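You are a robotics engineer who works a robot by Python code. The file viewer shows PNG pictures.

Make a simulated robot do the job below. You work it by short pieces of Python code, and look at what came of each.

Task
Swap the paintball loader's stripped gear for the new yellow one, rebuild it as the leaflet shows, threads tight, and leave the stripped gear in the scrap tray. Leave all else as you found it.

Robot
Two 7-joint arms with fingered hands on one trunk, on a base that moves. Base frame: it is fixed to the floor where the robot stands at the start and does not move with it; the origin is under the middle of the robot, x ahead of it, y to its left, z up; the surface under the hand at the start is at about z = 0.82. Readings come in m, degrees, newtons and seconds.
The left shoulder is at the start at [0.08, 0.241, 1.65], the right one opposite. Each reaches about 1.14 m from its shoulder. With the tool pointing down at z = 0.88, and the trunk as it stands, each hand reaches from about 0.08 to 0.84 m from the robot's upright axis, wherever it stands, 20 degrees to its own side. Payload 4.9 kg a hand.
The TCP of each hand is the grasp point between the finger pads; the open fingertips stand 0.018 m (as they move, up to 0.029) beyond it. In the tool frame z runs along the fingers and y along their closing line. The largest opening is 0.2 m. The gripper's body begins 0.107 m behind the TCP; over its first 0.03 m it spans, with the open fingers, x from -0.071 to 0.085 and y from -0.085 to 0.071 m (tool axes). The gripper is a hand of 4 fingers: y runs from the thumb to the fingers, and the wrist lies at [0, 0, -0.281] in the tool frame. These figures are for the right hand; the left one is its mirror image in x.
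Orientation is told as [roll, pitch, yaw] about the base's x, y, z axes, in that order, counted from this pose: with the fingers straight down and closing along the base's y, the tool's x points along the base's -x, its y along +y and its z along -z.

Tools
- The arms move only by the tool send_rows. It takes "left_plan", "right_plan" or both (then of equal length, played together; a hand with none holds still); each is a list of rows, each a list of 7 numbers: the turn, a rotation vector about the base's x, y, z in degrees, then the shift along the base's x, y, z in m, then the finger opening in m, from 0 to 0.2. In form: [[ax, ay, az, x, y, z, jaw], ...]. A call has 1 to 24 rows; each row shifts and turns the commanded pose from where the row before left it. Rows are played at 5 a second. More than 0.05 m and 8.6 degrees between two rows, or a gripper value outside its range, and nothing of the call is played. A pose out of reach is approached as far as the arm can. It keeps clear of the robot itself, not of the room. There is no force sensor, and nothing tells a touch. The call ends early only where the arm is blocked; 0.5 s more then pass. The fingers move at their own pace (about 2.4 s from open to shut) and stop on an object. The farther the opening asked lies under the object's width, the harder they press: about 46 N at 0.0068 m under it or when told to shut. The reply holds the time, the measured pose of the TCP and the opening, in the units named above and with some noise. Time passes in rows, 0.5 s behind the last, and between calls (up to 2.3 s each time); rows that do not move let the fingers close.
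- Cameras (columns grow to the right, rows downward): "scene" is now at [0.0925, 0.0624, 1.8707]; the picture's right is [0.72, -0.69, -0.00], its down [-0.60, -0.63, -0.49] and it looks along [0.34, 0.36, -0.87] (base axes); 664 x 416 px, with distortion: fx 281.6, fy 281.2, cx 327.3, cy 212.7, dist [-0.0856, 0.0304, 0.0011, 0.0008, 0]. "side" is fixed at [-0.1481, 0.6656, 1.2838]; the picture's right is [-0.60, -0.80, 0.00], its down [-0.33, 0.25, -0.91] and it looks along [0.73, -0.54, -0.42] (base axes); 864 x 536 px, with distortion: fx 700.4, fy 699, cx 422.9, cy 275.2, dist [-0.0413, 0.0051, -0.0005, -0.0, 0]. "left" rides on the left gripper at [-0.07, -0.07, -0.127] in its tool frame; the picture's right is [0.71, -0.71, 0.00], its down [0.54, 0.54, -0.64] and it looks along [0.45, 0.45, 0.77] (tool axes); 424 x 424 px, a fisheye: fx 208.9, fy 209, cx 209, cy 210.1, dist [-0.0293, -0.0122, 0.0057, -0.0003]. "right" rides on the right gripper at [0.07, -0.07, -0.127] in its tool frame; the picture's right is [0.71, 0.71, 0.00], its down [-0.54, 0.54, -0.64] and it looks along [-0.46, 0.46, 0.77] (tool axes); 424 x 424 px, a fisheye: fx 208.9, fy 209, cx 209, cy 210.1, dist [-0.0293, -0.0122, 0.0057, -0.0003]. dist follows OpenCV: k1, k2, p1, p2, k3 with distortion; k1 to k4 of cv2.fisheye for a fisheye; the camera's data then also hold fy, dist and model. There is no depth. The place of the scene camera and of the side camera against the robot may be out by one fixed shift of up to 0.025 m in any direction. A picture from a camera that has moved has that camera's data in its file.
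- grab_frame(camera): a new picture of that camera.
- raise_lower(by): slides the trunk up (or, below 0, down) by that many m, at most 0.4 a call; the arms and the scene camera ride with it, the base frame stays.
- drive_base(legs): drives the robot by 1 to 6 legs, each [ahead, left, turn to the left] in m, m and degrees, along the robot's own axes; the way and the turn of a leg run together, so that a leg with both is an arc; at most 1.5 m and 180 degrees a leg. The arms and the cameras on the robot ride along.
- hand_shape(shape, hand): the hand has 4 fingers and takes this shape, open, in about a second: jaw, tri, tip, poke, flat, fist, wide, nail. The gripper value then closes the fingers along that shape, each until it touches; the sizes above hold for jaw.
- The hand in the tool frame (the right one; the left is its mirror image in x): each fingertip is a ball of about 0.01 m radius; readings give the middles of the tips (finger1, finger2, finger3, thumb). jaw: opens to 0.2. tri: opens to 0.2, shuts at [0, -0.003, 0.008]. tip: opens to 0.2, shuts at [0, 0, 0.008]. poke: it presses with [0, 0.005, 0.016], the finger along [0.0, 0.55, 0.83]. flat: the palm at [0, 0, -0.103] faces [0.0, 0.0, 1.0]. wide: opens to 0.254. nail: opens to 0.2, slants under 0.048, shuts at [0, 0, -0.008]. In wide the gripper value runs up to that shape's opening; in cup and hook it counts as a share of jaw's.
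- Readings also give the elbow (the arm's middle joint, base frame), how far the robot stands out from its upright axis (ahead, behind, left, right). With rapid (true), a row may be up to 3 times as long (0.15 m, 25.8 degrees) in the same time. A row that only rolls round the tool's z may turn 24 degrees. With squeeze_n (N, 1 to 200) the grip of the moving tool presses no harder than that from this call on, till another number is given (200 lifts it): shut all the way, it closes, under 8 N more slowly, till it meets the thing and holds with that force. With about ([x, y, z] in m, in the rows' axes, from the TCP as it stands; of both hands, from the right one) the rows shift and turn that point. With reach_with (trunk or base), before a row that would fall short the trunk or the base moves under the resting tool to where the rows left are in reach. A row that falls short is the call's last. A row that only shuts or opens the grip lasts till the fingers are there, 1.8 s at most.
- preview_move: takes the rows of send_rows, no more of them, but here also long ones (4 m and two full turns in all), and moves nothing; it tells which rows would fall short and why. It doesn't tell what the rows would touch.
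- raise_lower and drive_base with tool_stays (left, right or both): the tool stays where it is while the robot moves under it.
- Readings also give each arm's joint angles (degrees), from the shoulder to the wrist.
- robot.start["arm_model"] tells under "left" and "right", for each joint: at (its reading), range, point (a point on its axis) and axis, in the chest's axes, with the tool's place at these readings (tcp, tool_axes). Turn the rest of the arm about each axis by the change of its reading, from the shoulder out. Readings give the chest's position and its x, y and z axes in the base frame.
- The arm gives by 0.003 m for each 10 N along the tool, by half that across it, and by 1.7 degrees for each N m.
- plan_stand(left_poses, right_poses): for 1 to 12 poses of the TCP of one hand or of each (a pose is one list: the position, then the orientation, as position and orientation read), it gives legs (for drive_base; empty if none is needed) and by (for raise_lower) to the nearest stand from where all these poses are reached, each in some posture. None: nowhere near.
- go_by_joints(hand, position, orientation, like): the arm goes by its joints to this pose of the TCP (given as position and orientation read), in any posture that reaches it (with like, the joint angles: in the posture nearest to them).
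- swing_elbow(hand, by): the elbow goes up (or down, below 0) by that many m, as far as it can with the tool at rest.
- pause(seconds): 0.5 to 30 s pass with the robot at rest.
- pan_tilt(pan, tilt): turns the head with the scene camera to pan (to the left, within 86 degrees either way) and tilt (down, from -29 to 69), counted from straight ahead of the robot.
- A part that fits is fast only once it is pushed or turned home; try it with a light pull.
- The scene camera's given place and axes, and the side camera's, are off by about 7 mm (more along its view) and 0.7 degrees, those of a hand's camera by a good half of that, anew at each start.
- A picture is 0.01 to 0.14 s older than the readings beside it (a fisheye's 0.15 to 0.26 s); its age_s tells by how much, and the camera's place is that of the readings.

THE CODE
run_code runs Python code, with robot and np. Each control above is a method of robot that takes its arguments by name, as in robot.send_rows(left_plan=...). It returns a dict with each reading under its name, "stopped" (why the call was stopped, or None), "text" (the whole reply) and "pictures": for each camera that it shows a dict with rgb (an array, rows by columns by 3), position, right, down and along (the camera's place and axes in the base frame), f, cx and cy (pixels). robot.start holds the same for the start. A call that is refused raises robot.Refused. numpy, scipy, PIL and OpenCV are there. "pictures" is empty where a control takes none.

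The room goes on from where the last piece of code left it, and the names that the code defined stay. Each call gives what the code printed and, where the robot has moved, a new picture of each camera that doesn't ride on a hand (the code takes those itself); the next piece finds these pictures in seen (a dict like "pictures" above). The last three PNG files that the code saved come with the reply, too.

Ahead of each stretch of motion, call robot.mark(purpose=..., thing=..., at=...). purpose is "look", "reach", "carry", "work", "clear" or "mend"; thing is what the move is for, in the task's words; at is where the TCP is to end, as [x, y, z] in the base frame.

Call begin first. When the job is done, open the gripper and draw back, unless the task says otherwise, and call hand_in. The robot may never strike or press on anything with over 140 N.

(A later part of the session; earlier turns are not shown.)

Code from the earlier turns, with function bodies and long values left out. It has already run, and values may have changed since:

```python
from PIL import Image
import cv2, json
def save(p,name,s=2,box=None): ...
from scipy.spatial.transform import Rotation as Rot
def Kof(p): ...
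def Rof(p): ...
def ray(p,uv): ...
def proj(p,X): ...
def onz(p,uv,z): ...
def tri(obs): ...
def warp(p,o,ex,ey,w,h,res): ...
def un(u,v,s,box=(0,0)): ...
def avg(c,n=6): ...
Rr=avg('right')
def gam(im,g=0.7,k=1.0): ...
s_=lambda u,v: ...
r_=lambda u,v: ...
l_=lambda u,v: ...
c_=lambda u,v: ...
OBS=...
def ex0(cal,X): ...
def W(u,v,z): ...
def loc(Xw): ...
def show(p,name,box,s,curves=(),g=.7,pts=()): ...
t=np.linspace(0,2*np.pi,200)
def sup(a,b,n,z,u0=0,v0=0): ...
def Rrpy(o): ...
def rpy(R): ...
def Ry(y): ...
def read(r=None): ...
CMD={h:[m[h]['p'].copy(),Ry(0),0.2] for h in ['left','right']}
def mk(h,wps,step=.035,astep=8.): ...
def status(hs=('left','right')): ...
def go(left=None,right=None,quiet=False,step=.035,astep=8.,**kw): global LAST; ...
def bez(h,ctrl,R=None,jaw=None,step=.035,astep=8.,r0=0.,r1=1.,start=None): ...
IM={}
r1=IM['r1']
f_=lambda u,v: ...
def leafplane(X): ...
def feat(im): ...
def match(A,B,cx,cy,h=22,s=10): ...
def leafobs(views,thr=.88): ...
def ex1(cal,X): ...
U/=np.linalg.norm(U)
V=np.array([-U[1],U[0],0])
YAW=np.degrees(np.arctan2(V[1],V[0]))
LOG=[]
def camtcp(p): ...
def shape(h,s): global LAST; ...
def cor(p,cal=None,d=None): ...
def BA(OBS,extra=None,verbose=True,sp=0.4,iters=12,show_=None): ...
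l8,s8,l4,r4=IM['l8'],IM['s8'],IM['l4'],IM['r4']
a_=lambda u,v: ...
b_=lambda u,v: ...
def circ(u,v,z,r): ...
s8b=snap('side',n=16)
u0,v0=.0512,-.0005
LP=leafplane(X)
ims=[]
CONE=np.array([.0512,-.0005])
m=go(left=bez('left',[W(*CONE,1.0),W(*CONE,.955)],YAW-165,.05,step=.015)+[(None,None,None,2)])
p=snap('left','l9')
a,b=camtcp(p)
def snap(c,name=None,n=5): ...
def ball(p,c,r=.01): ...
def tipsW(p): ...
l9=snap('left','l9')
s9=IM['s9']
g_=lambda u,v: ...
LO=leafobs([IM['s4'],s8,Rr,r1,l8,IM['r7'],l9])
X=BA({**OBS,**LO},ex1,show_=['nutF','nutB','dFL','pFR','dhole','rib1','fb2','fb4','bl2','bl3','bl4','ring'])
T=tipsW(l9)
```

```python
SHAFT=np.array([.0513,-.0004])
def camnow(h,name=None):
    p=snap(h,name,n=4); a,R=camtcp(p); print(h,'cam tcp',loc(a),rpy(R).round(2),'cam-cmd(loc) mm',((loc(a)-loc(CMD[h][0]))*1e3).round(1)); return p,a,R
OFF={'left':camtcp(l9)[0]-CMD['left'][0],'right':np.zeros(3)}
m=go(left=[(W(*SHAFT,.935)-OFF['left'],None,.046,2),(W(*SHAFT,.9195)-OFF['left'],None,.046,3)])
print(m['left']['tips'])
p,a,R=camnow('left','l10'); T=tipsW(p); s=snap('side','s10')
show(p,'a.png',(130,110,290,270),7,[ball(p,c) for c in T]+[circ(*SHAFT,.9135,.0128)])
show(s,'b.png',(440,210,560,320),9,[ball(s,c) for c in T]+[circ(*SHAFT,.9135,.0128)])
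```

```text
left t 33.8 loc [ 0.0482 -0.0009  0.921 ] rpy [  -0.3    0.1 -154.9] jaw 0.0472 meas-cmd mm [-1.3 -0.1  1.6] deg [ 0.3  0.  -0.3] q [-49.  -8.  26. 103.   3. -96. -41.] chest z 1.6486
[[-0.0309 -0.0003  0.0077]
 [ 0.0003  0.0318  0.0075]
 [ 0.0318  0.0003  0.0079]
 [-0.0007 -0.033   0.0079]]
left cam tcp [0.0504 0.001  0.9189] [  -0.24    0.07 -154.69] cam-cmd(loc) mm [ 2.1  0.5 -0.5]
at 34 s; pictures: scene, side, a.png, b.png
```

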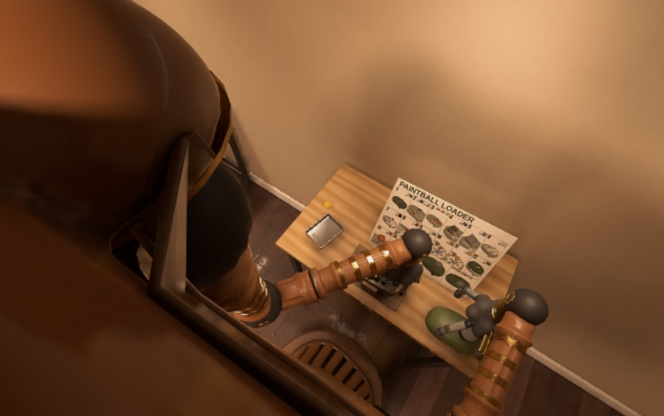

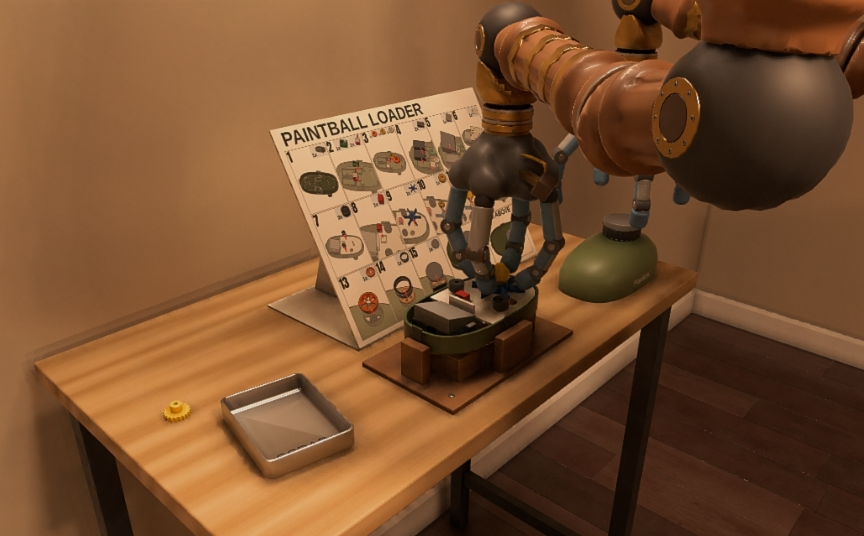

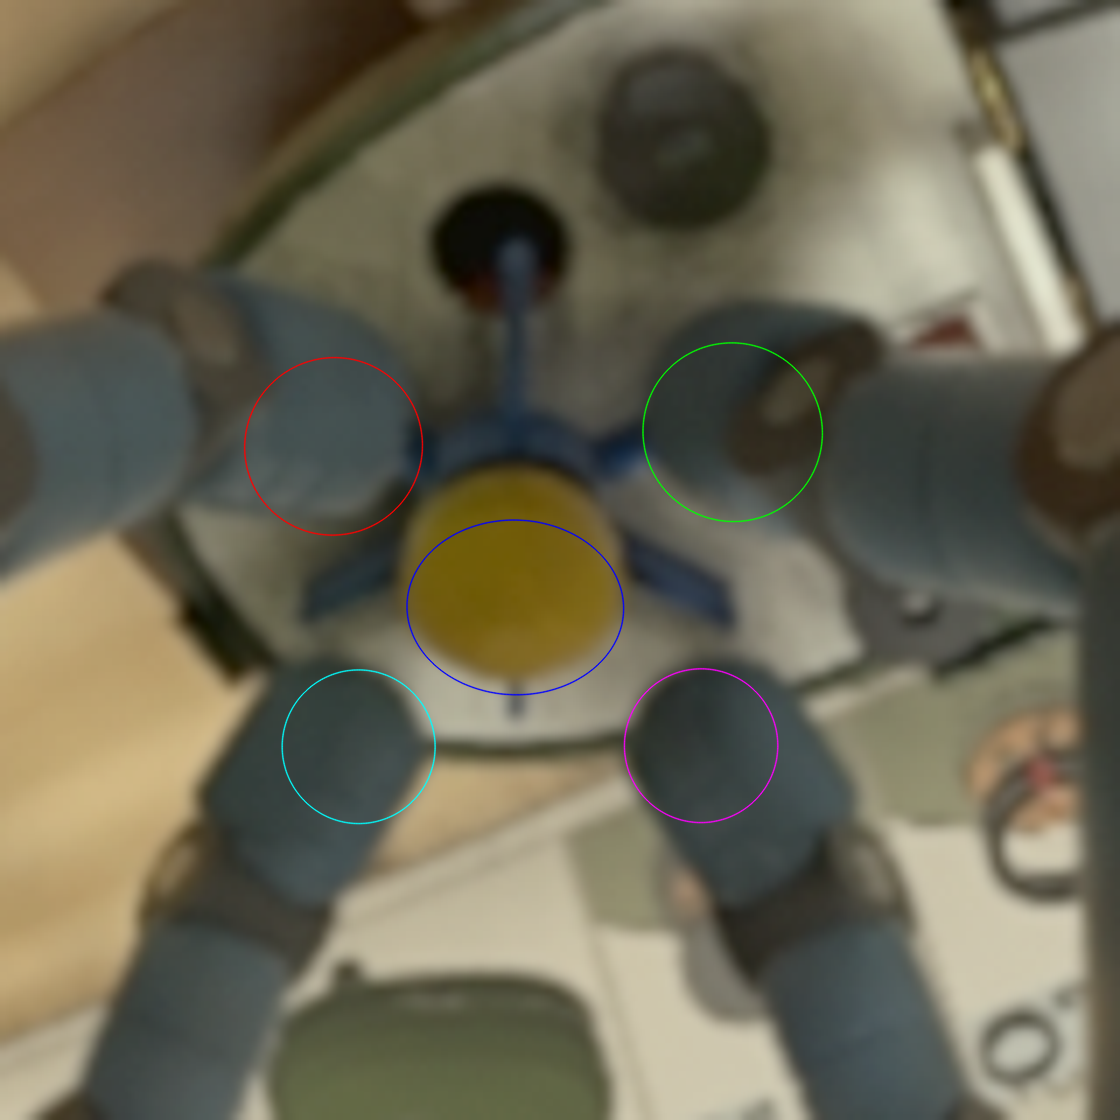

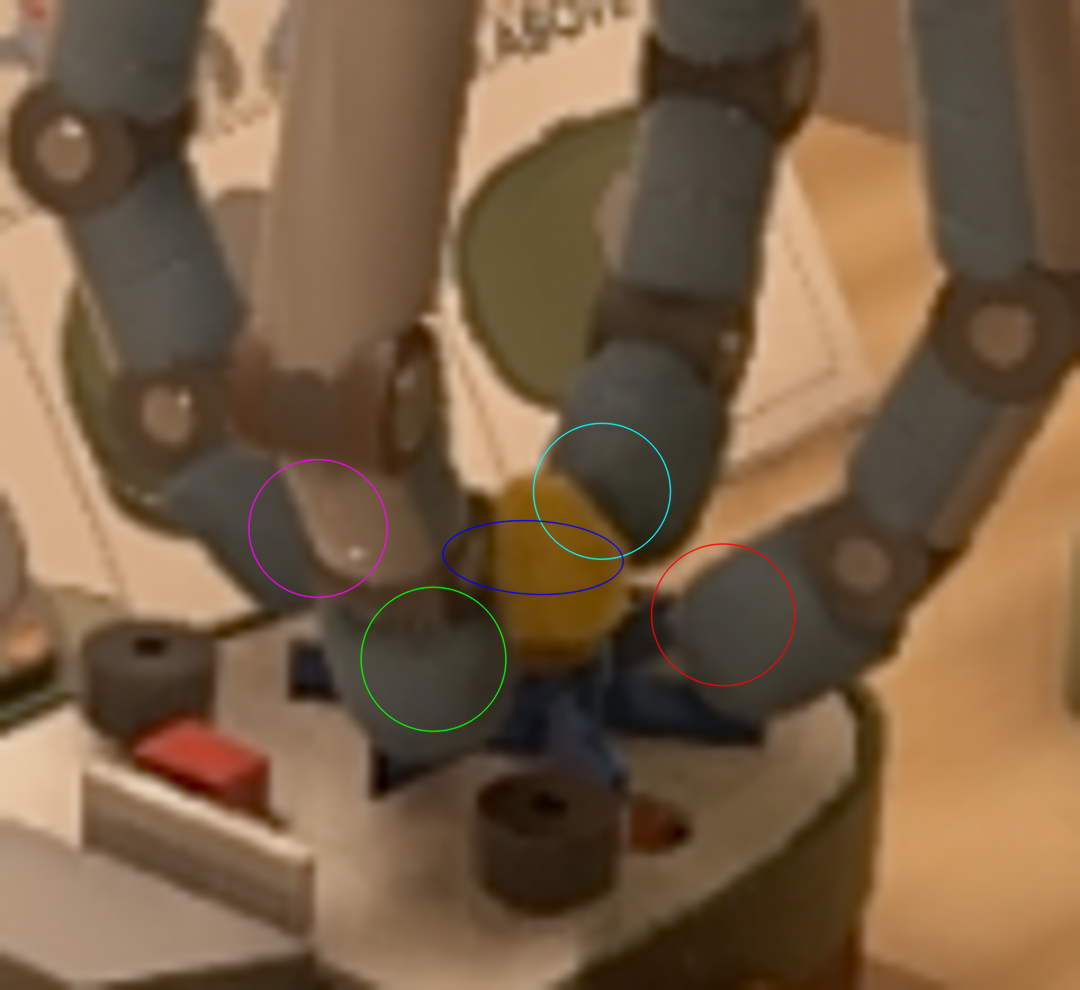

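```python
m=go(left=[(CMD['left'][0]+.0017*(.87*U-.5*V),None,.036,1),(None,None,.015,1)],squeeze_n=20); print(m['left']['tips'])
p,a,R=camnow('left','l11'); CONE_HOME=dict(cmd=[CMD['left'][0].copy(),CMD['left'][1].copy()],cam=p); s0=snap('side','s11')
robot.mark(purpose='work',thing='yellow cone cap: pull it off',at=(CMD['left'][0]+[0,0,.006]).tolist())
m=go(left=[(CMD['left'][0]+[0,0,.006],None,None,4)]); print(m['left']['tips'])
p2,a,R=camnow('left','l12'); s=snap('side','s12')
Image.fromarray(np.hstack([show(q,None,(130,110,290,270),4.5) for q in (p,p2)])).save('a.png')
Image.fromarray(np.hstack([show(q,None,(450,230,560,370),7,g=.55) for q in (s0,s)])).save('b.png')
```

```text
left t 35.6 loc [ 0.0507 -0.002   0.9208] rpy [  -0.1    0.1 -154.6] jaw 0.0255 meas-cmd mm [-1.4 -1.2  1.4] deg [ 0.1 -0.  -0. ] q [-49.  -8.  26. 104.   3. -96. -41.] chest z 1.6486
[[-0.0193  0.0007  0.0052]
 [ 0.0006  0.0187  0.0058]
 [ 0.0195  0.0001  0.0066]
 [-0.0002 -0.0192  0.0076]]
left cam tcp [ 0.0518 -0.0003  0.9206] [  -0.06    0.15 -154.69] cam-cmd(loc) mm [2.  0.1 1.2]
left t 36.9 loc [ 0.053  -0.0013  0.9266] rpy [   0.1    0.1 -154.7] jaw 0.0258 meas-cmd mm [-0.3 -3.3  1.2] deg [-0.  -0.1 -0.1] q [-49.  -8.  26. 104.   4. -97. -41.] chest z 1.6487
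[[-0.0179 -0.0002  0.0057]
 [ 0.0006  0.0187  0.0058]
 [ 0.0186 -0.0004  0.0064]
 [-0.0007 -0.0189  0.006 ]]
left cam tcp [ 0.0529 -0.0017  0.9266] [   0.06    0.09 -154.69] cam-cmd(loc) mm [ 3.2 -1.3  1.2]
at 37 s; pictures: scene, side, a.png, b.png
```

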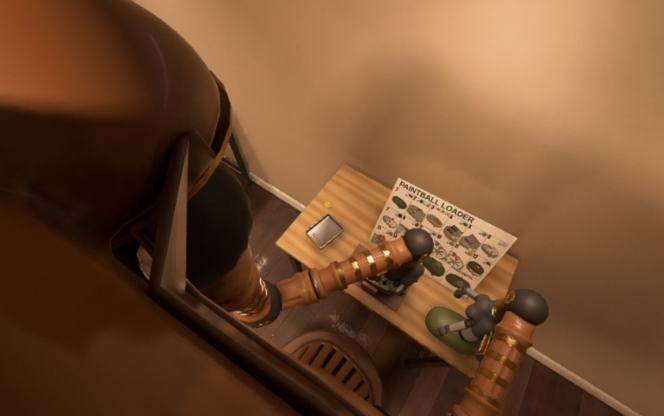

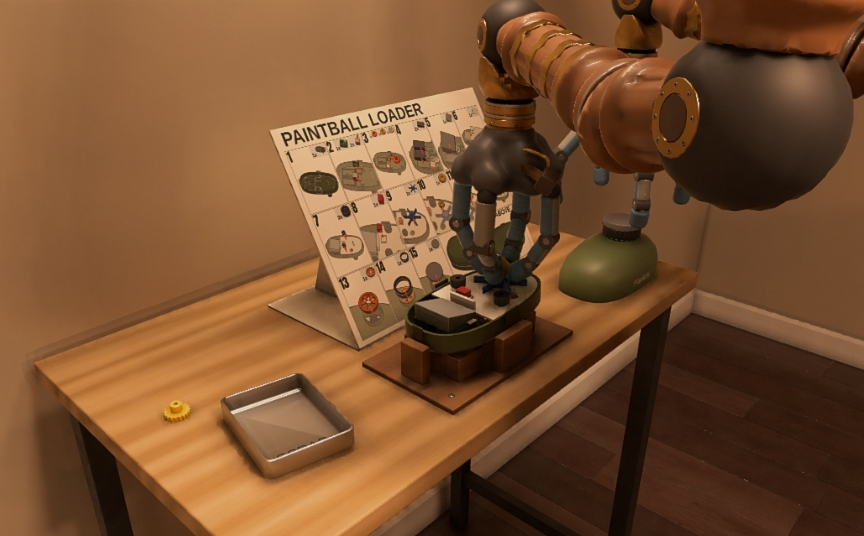

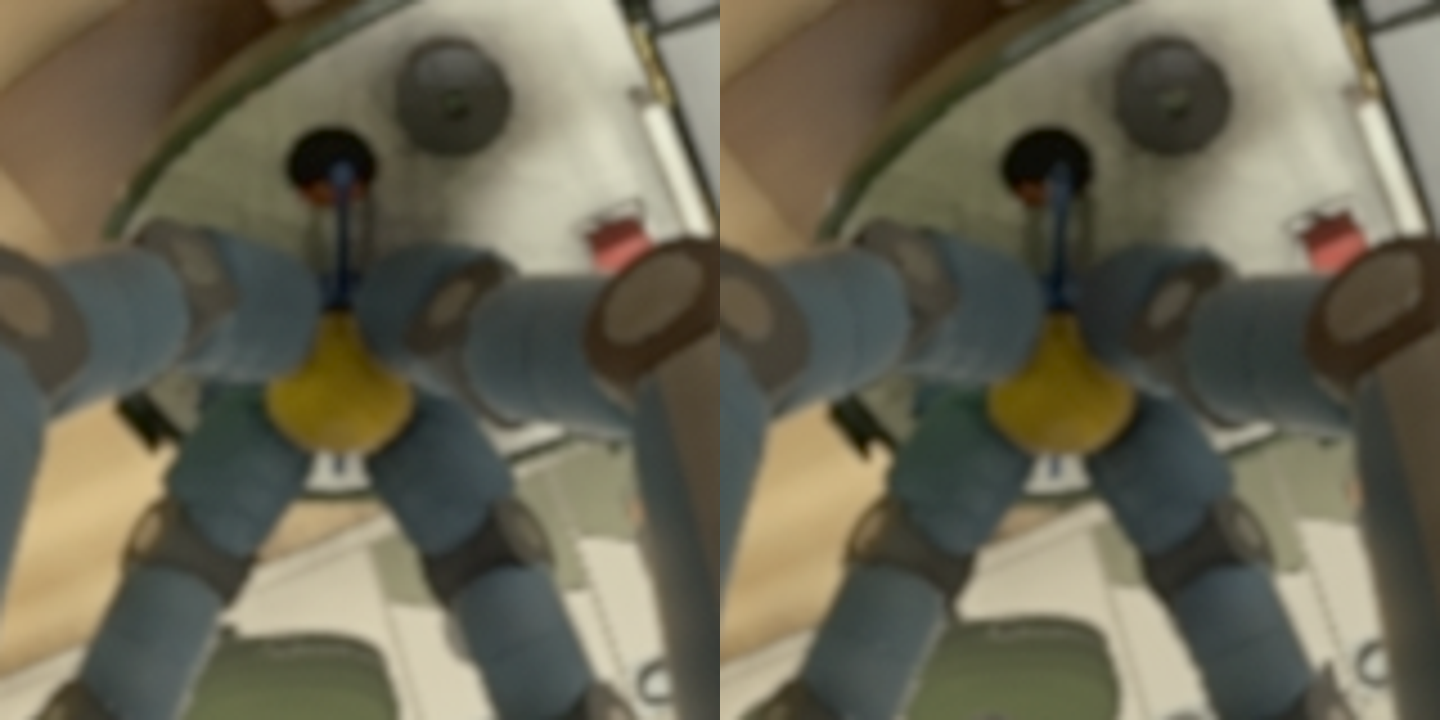

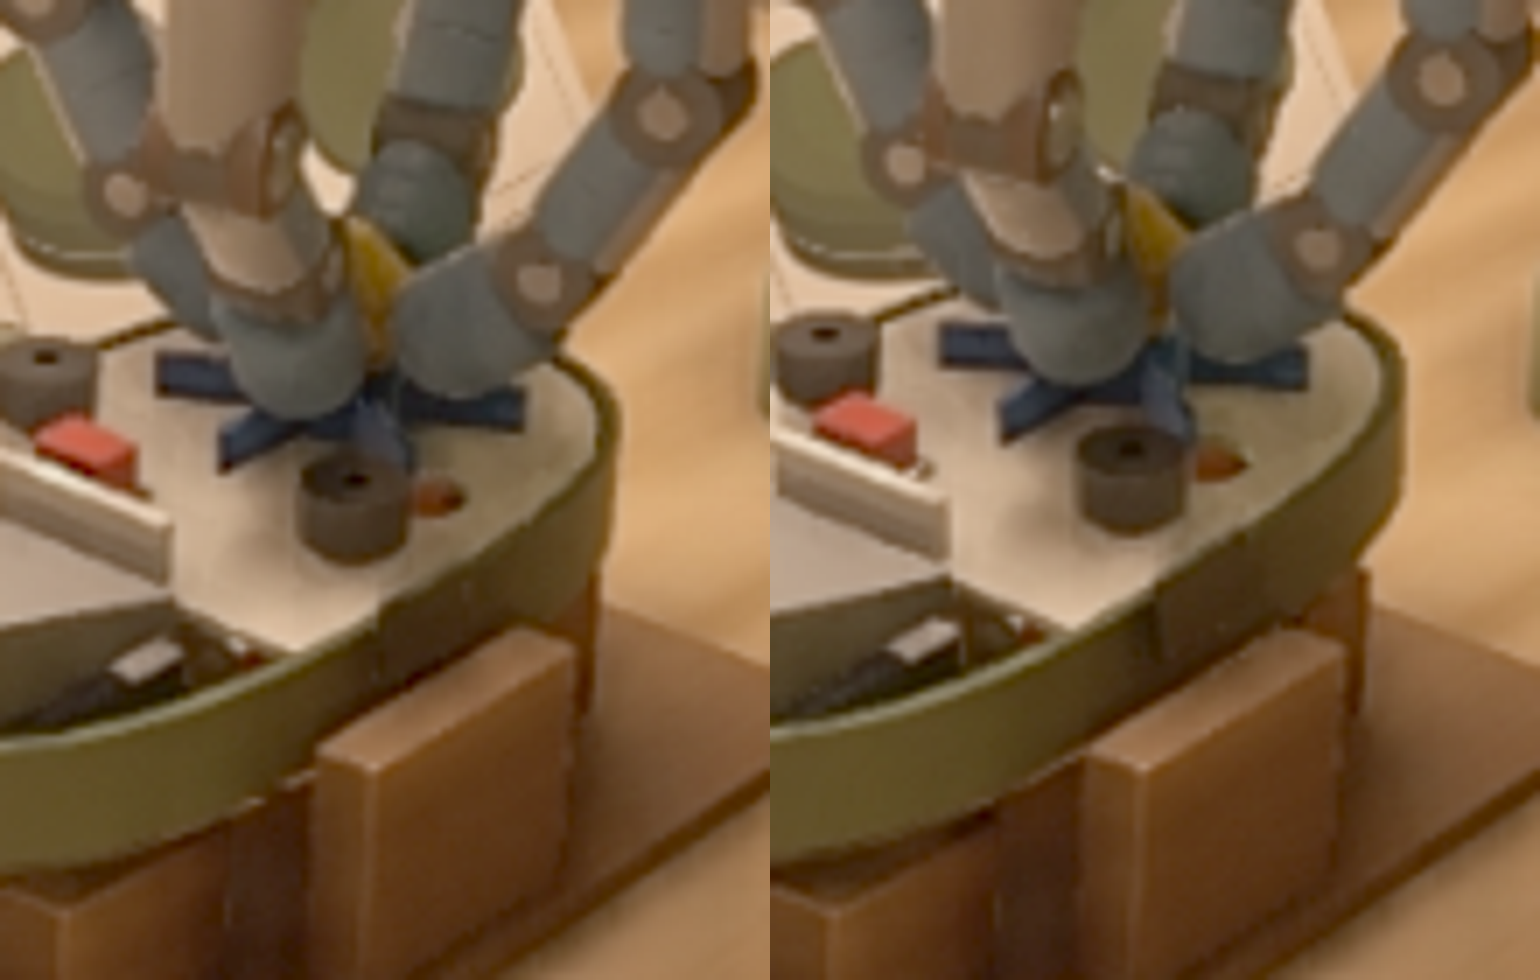

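```python
robot.mark(purpose='mend',thing='paintball loader: set it back in its cradle',at=CONE_HOME['cmd'][0].tolist())
m=go(left=[(CONE_HOME['cmd'][0]+[0,0,.003]-.001*U,None,None,1),(CONE_HOME['cmd'][0]+[0,0,-.0005]-.0005*U,None,None,2)])
UP=np.array([0,0,1.])
def holdpose(tip,ang,tilt=40,r=.039):
    d=U*np.cos(np.radians(ang))+V*np.sin(np.radians(ang)); c,s=np.cos(np.radians(tilt)),np.sin(np.radians(tilt))
    z=-d*s-UP*c; y=-d*c+UP*s; R=np.array([np.cross(y,z),y,z]).T
    return tip-R@np.array([0,r,.008]),R,d
HT=W(SHAFT[0]+.0475*.866,SHAFT[1]-.0475*.5,.900)
HP,HR,HD=holdpose(HT,-30); print(loc(HP),rpy(HR))
robot.mark(purpose='reach',thing='base of the paintball loader, to hold it down',at=HP.tolist())
wr=bez('right',[W(.24,-.04,.99),HP+.04*HD+[0,0,.06],HP+.004*HD+[0,0,.014]],HR,None,step=.025,r0=.1,r1=.9)
n=len(wr); wr=[(w[0],w[1],max(.06,.17-.11*(i+1)/(.6*n)),1) for i,w in enumerate(wr)]; print(n)
m=go(right=wr); print(m['right']['tips'])
p,a,R=camnow('right','r13'); T=tipsW(p); print(loc(T)); s=snap('side','s13'); l=snap('left','l13')
show(p,'a.png',(60,100,330,370),4,[ball(p,c) for c in T]+[sup(.1,.056,2.6,.888),circ(*SHAFT,.9135,.0128)])
show(s,'b.png',(430,190,640,380),6,[ball(s,c) for c in T]+[sup(.1,.056,2.6,.888)])
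show(l,'c.png',(60,80,330,350),4,[ball(l,c) for c in T]+[sup(.1,.056,2.6,.888)])
```

```text
left t 37.9 loc [ 0.0501 -0.0007  0.9247] rpy [   0.     0.2 -154.7] jaw 0.0264 meas-cmd mm [-0.2 -0.9  5.8] deg [ 0.1 -0.2 -0.1] q [-49.  -8.  26. 104.   4. -96. -41.] chest z 1.6488
[ 0.1228 -0.0417  0.8811] [ 40.       0.     -19.5601]
12
right t 40.7 loc [ 0.1269 -0.0459  0.8956] rpy [ 40.2  -0.  -19.7] jaw 0.0594 meas-cmd mm [-2.1 -1.1  0.5] deg [ 0.2 -0.1 -0.1] q [-11. -18.  -5. 100.  35. -61. -66.] chest z 1.6485
[[ 0.0401 -0.0004  0.0088]
 [ 0.      0.0391  0.0073]
 [-0.0388 -0.0005  0.0078]
 [-0.0001 -0.0399  0.0079]]
right cam tcp [ 0.1269 -0.0459  0.8975] [ 40.11   0.06 -19.65] cam-cmd(loc) mm [ 0.7 -2.2  2.5]
[[ 0.1021 -0.0779  0.8906]
 [ 0.097  -0.0285  0.9171]
 [ 0.1423 -0.01    0.8912]
 [ 0.1489 -0.0586  0.8658]]
at 41 s; pictures: scene, side, a.png, b.png, c.png
```

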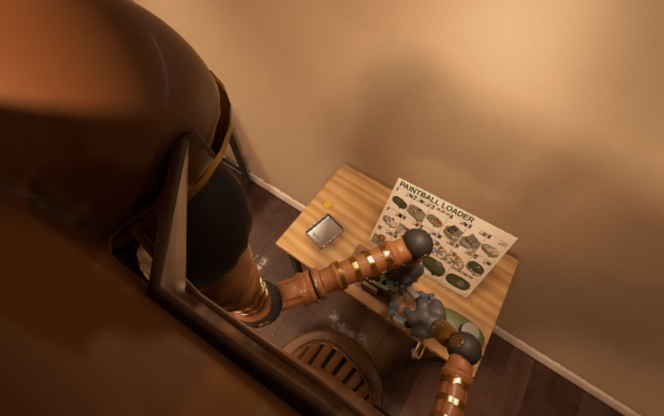

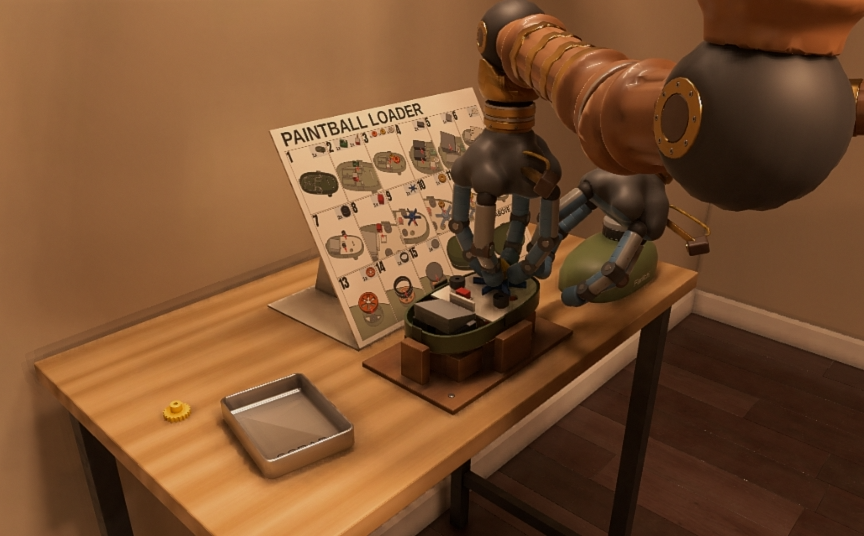

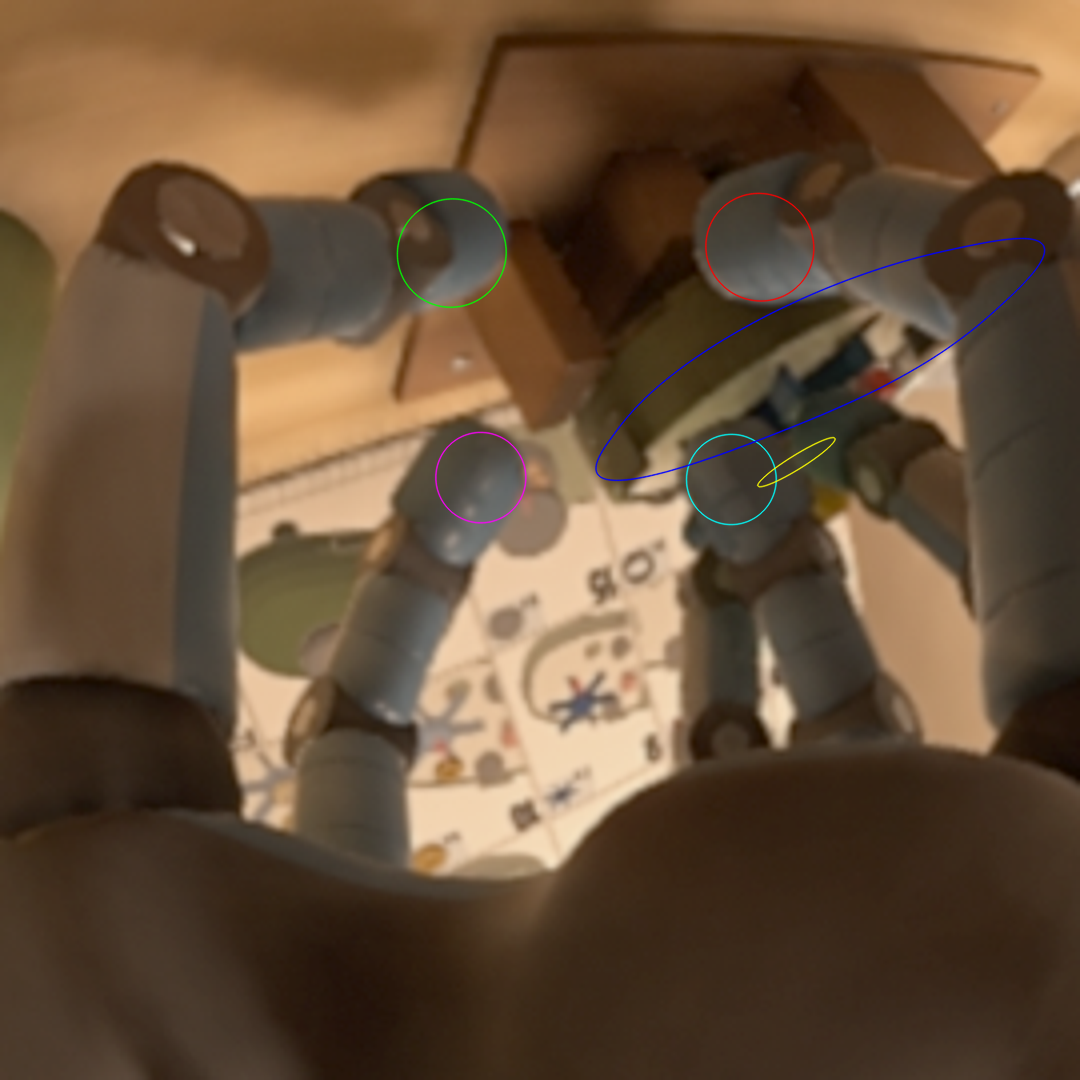

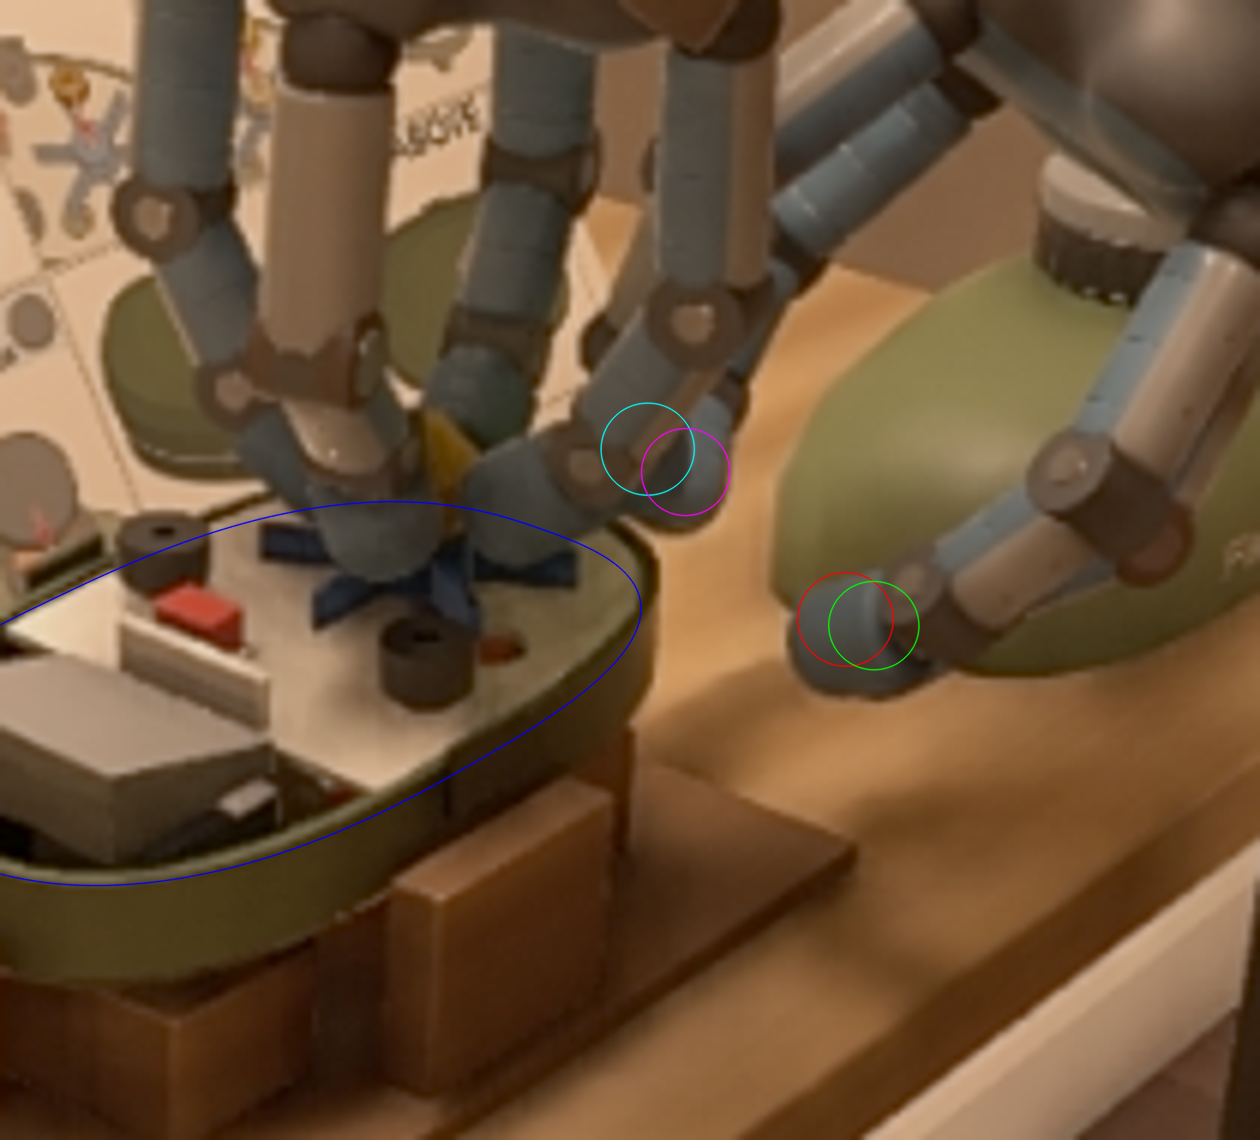

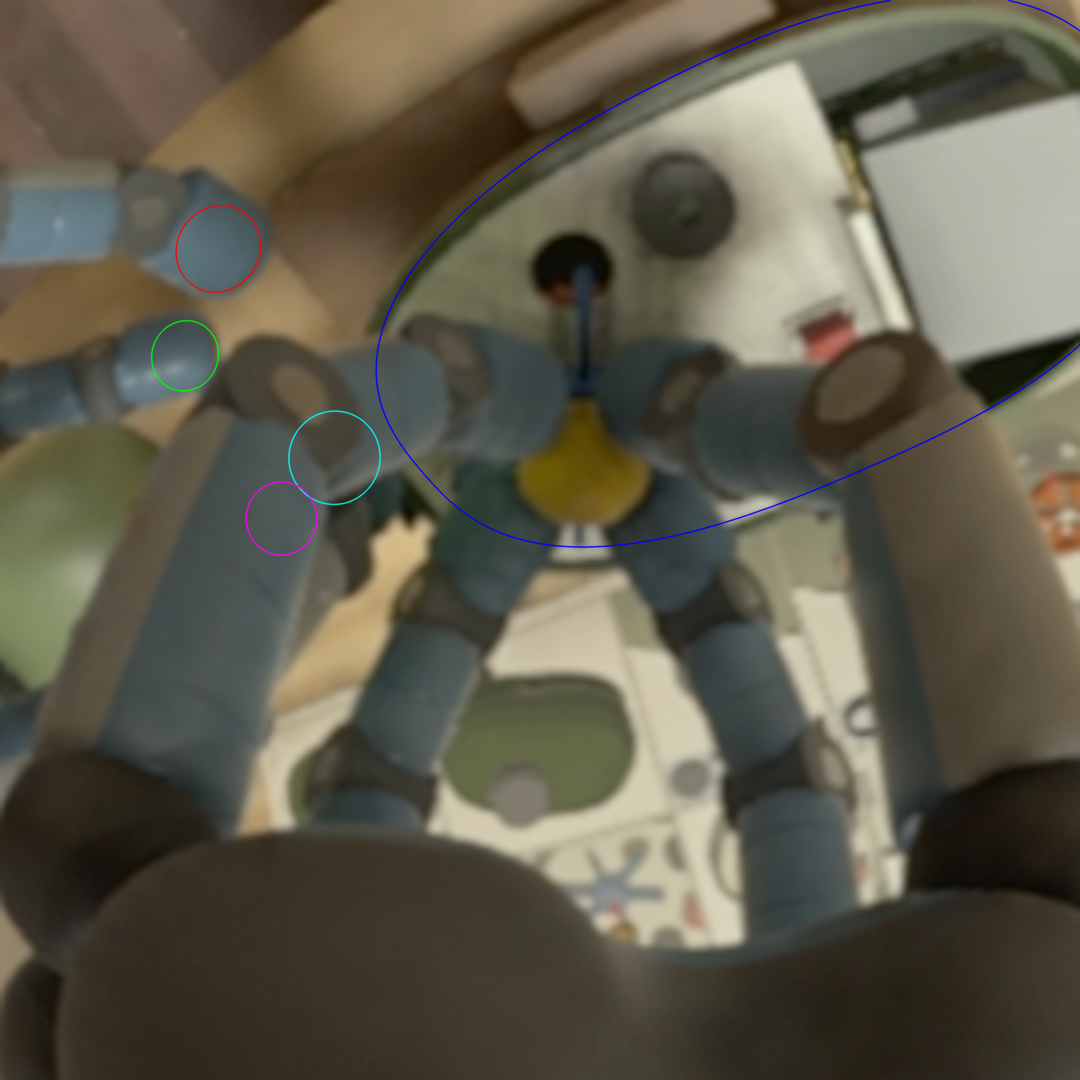

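```python
H=CONE_HOME['cmd'][0]
robot.mark(purpose='mend',thing='paintball loader: seat it in its cradle',at=H.tolist())
m=go(left=[(H+[0,0,.006]-.0015*U,None,None,2),(H+[0,0,.0055]-.0042*U+.0005*V,None,None,2),(H+[0,0,.002]-.003*U+.0005*V,None,None,2),(H-.001*U,None,None,2)])
p,a,R=camnow('left','l14'); s=snap('side','s14'); r=snap('right','r14')
Image.fromarray(np.hstack([show(q,None,(395,250,555,390),5,[sup(.1,.056,2.6,.888)],g=.55) for q in (IM['s11'],s)])).save('b.png')
show(r,'a.png',(160,110,320,250),6,[sup(.1,.056,2.6,.888)],g=.55)
```

```text
left t 42.7 loc [ 0.0511 -0.0015  0.9221] rpy [   0.     0.  -154.6] jaw 0.0266 meas-cmd mm [-0.7 -2.5  2.7] deg [ 0. -0. -0.] q [-49.  -8.  26. 103.   4. -96. -41.] chest z 1.6489
left cam tcp [ 0.0517 -0.0011  0.9205] [   0.03    0.09 -154.66] cam-cmd(loc) mm [ 2.9 -0.7  1.1]
at 43 s; pictures: scene, side, b.png, a.png
```

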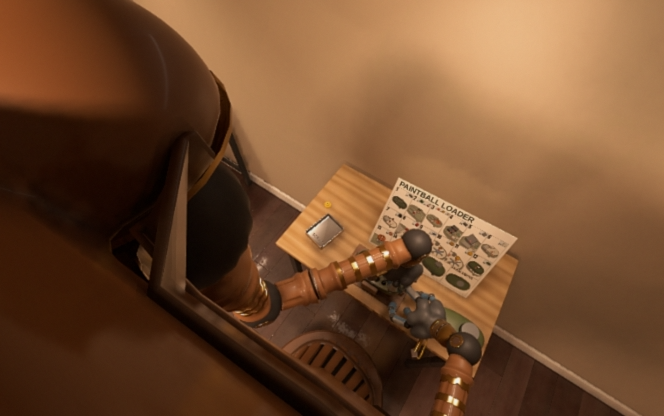

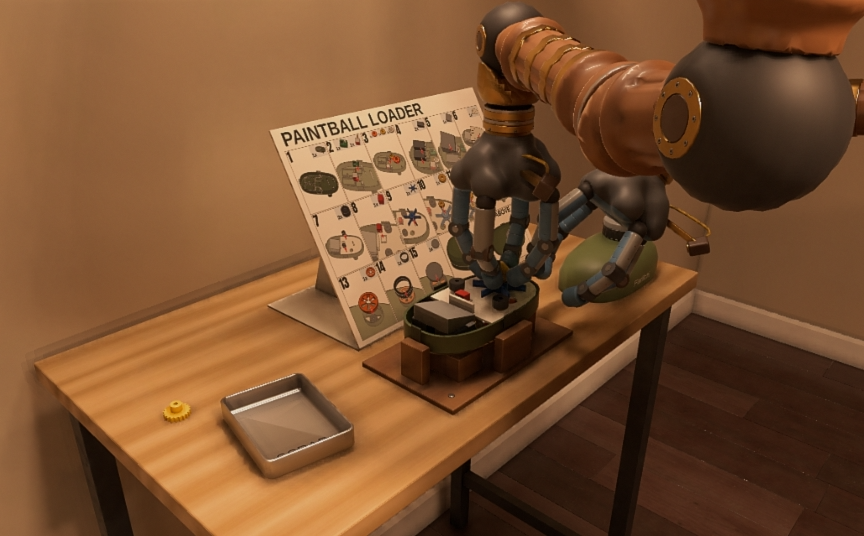

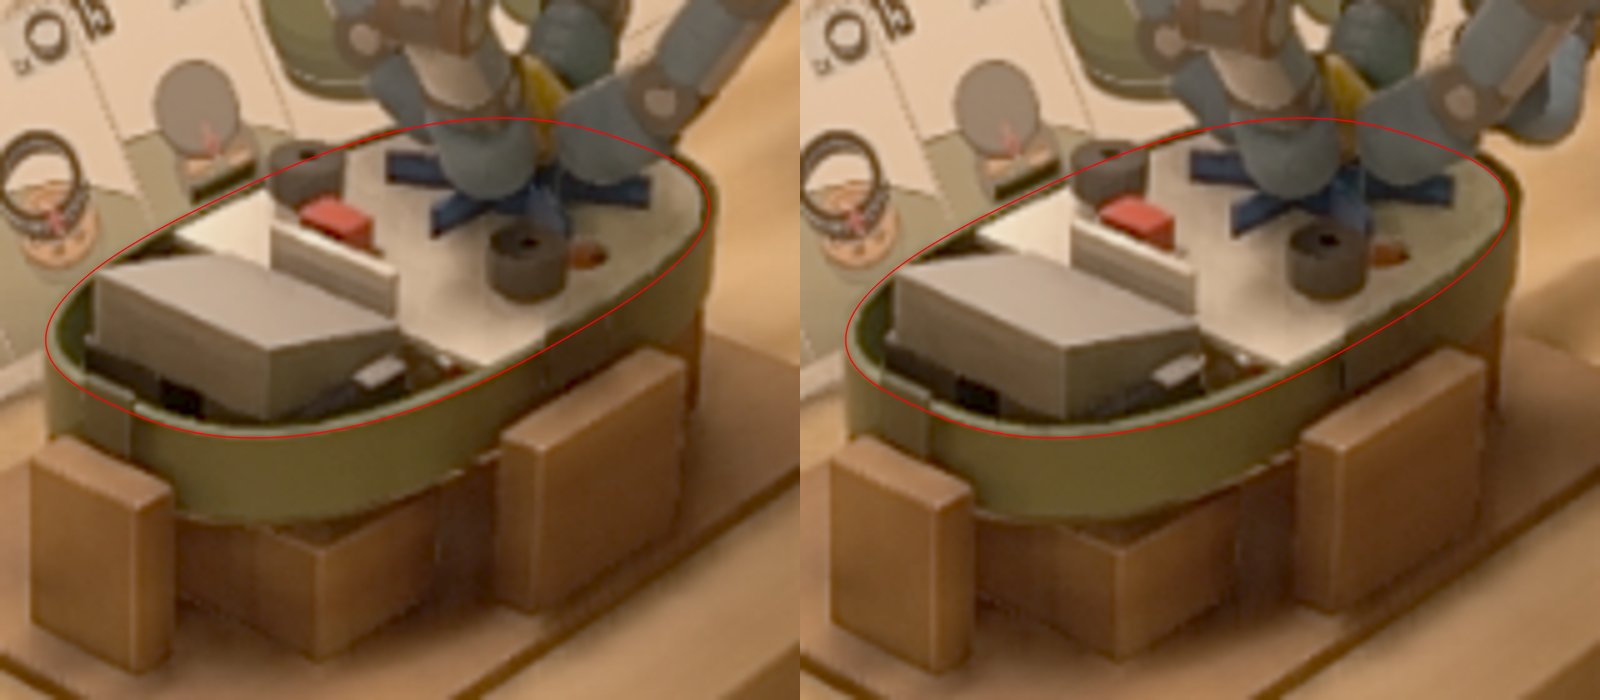

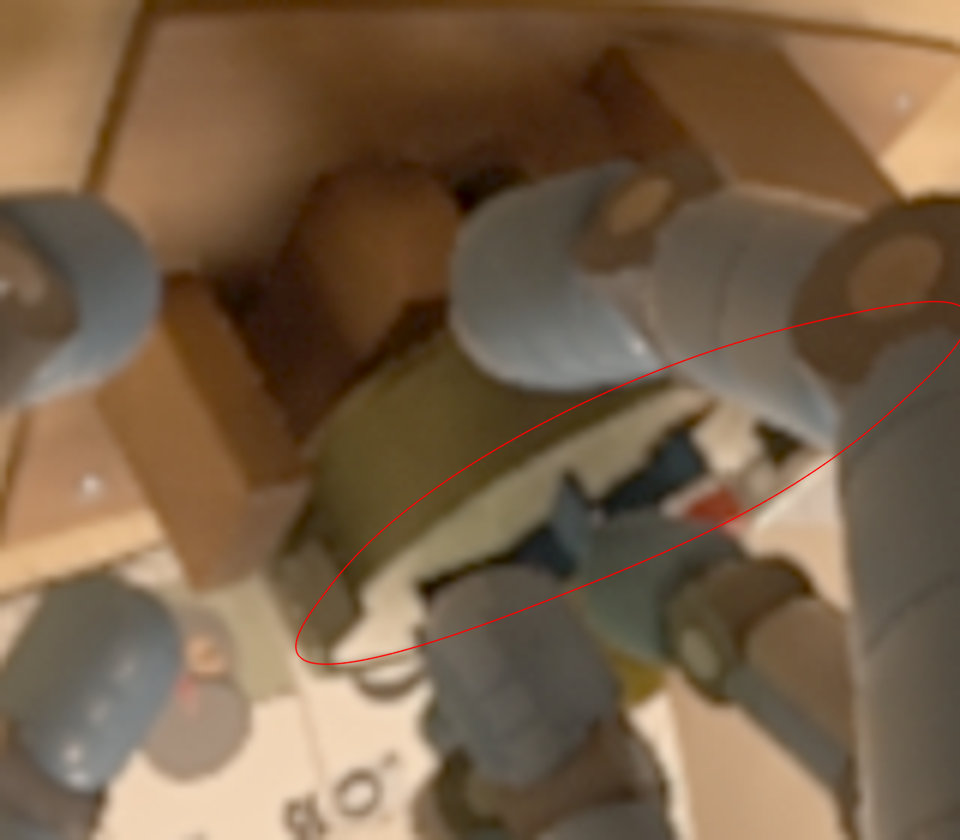

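```python
robot.mark(purpose='work',thing='base of the paintball loader: hold it in its cradle',at=HP.tolist())
c=CMD['right'][0]
m=go(right=[(c-.004*U+.004*V+[0,0,-.008],None,None,2),(c-.004*U+.004*V+[0,0,-.021],None,None,3)]); print(m['right']['tips'])
p,a,R=camnow('right','r15'); print(loc(tipsW(p)))
s=snap('side','s15')
show(p,'a.png',(160,110,320,270),6,[sup(.1,.056,2.6,.888)],g=.55); show(s,'b.png',(430,220,600,370),7,g=.55)
```

```text
right t 44.2 loc [ 0.1217 -0.0407  0.8767] rpy [ 40.5   0.  -19.9] jaw 0.0600 meas-cmd mm [-1.1  0.4  2.6] deg [ 0.5 -0.2 -0.3] q [-11. -17.  -5.  96.  36. -58. -68.] chest z 1.6506
[[ 0.0401 -0.0004  0.0088]
 [ 0.0002  0.041   0.0076]
 [-0.0388 -0.0005  0.0078]
 [-0.0001 -0.0399  0.0079]]
right cam tcp [ 0.1241 -0.0409  0.8795] [ 40.61  -0.2  -19.85] cam-cmd(loc) mm [ 1.9 -1.2  5.5]
[[ 0.0992 -0.0727  0.8725]
 [ 0.0928 -0.0229  0.9005]
 [ 0.1396 -0.005   0.8734]
 [ 0.1459 -0.0534  0.8476]]
at 44 s; pictures: scene, side, a.png, b.png
```

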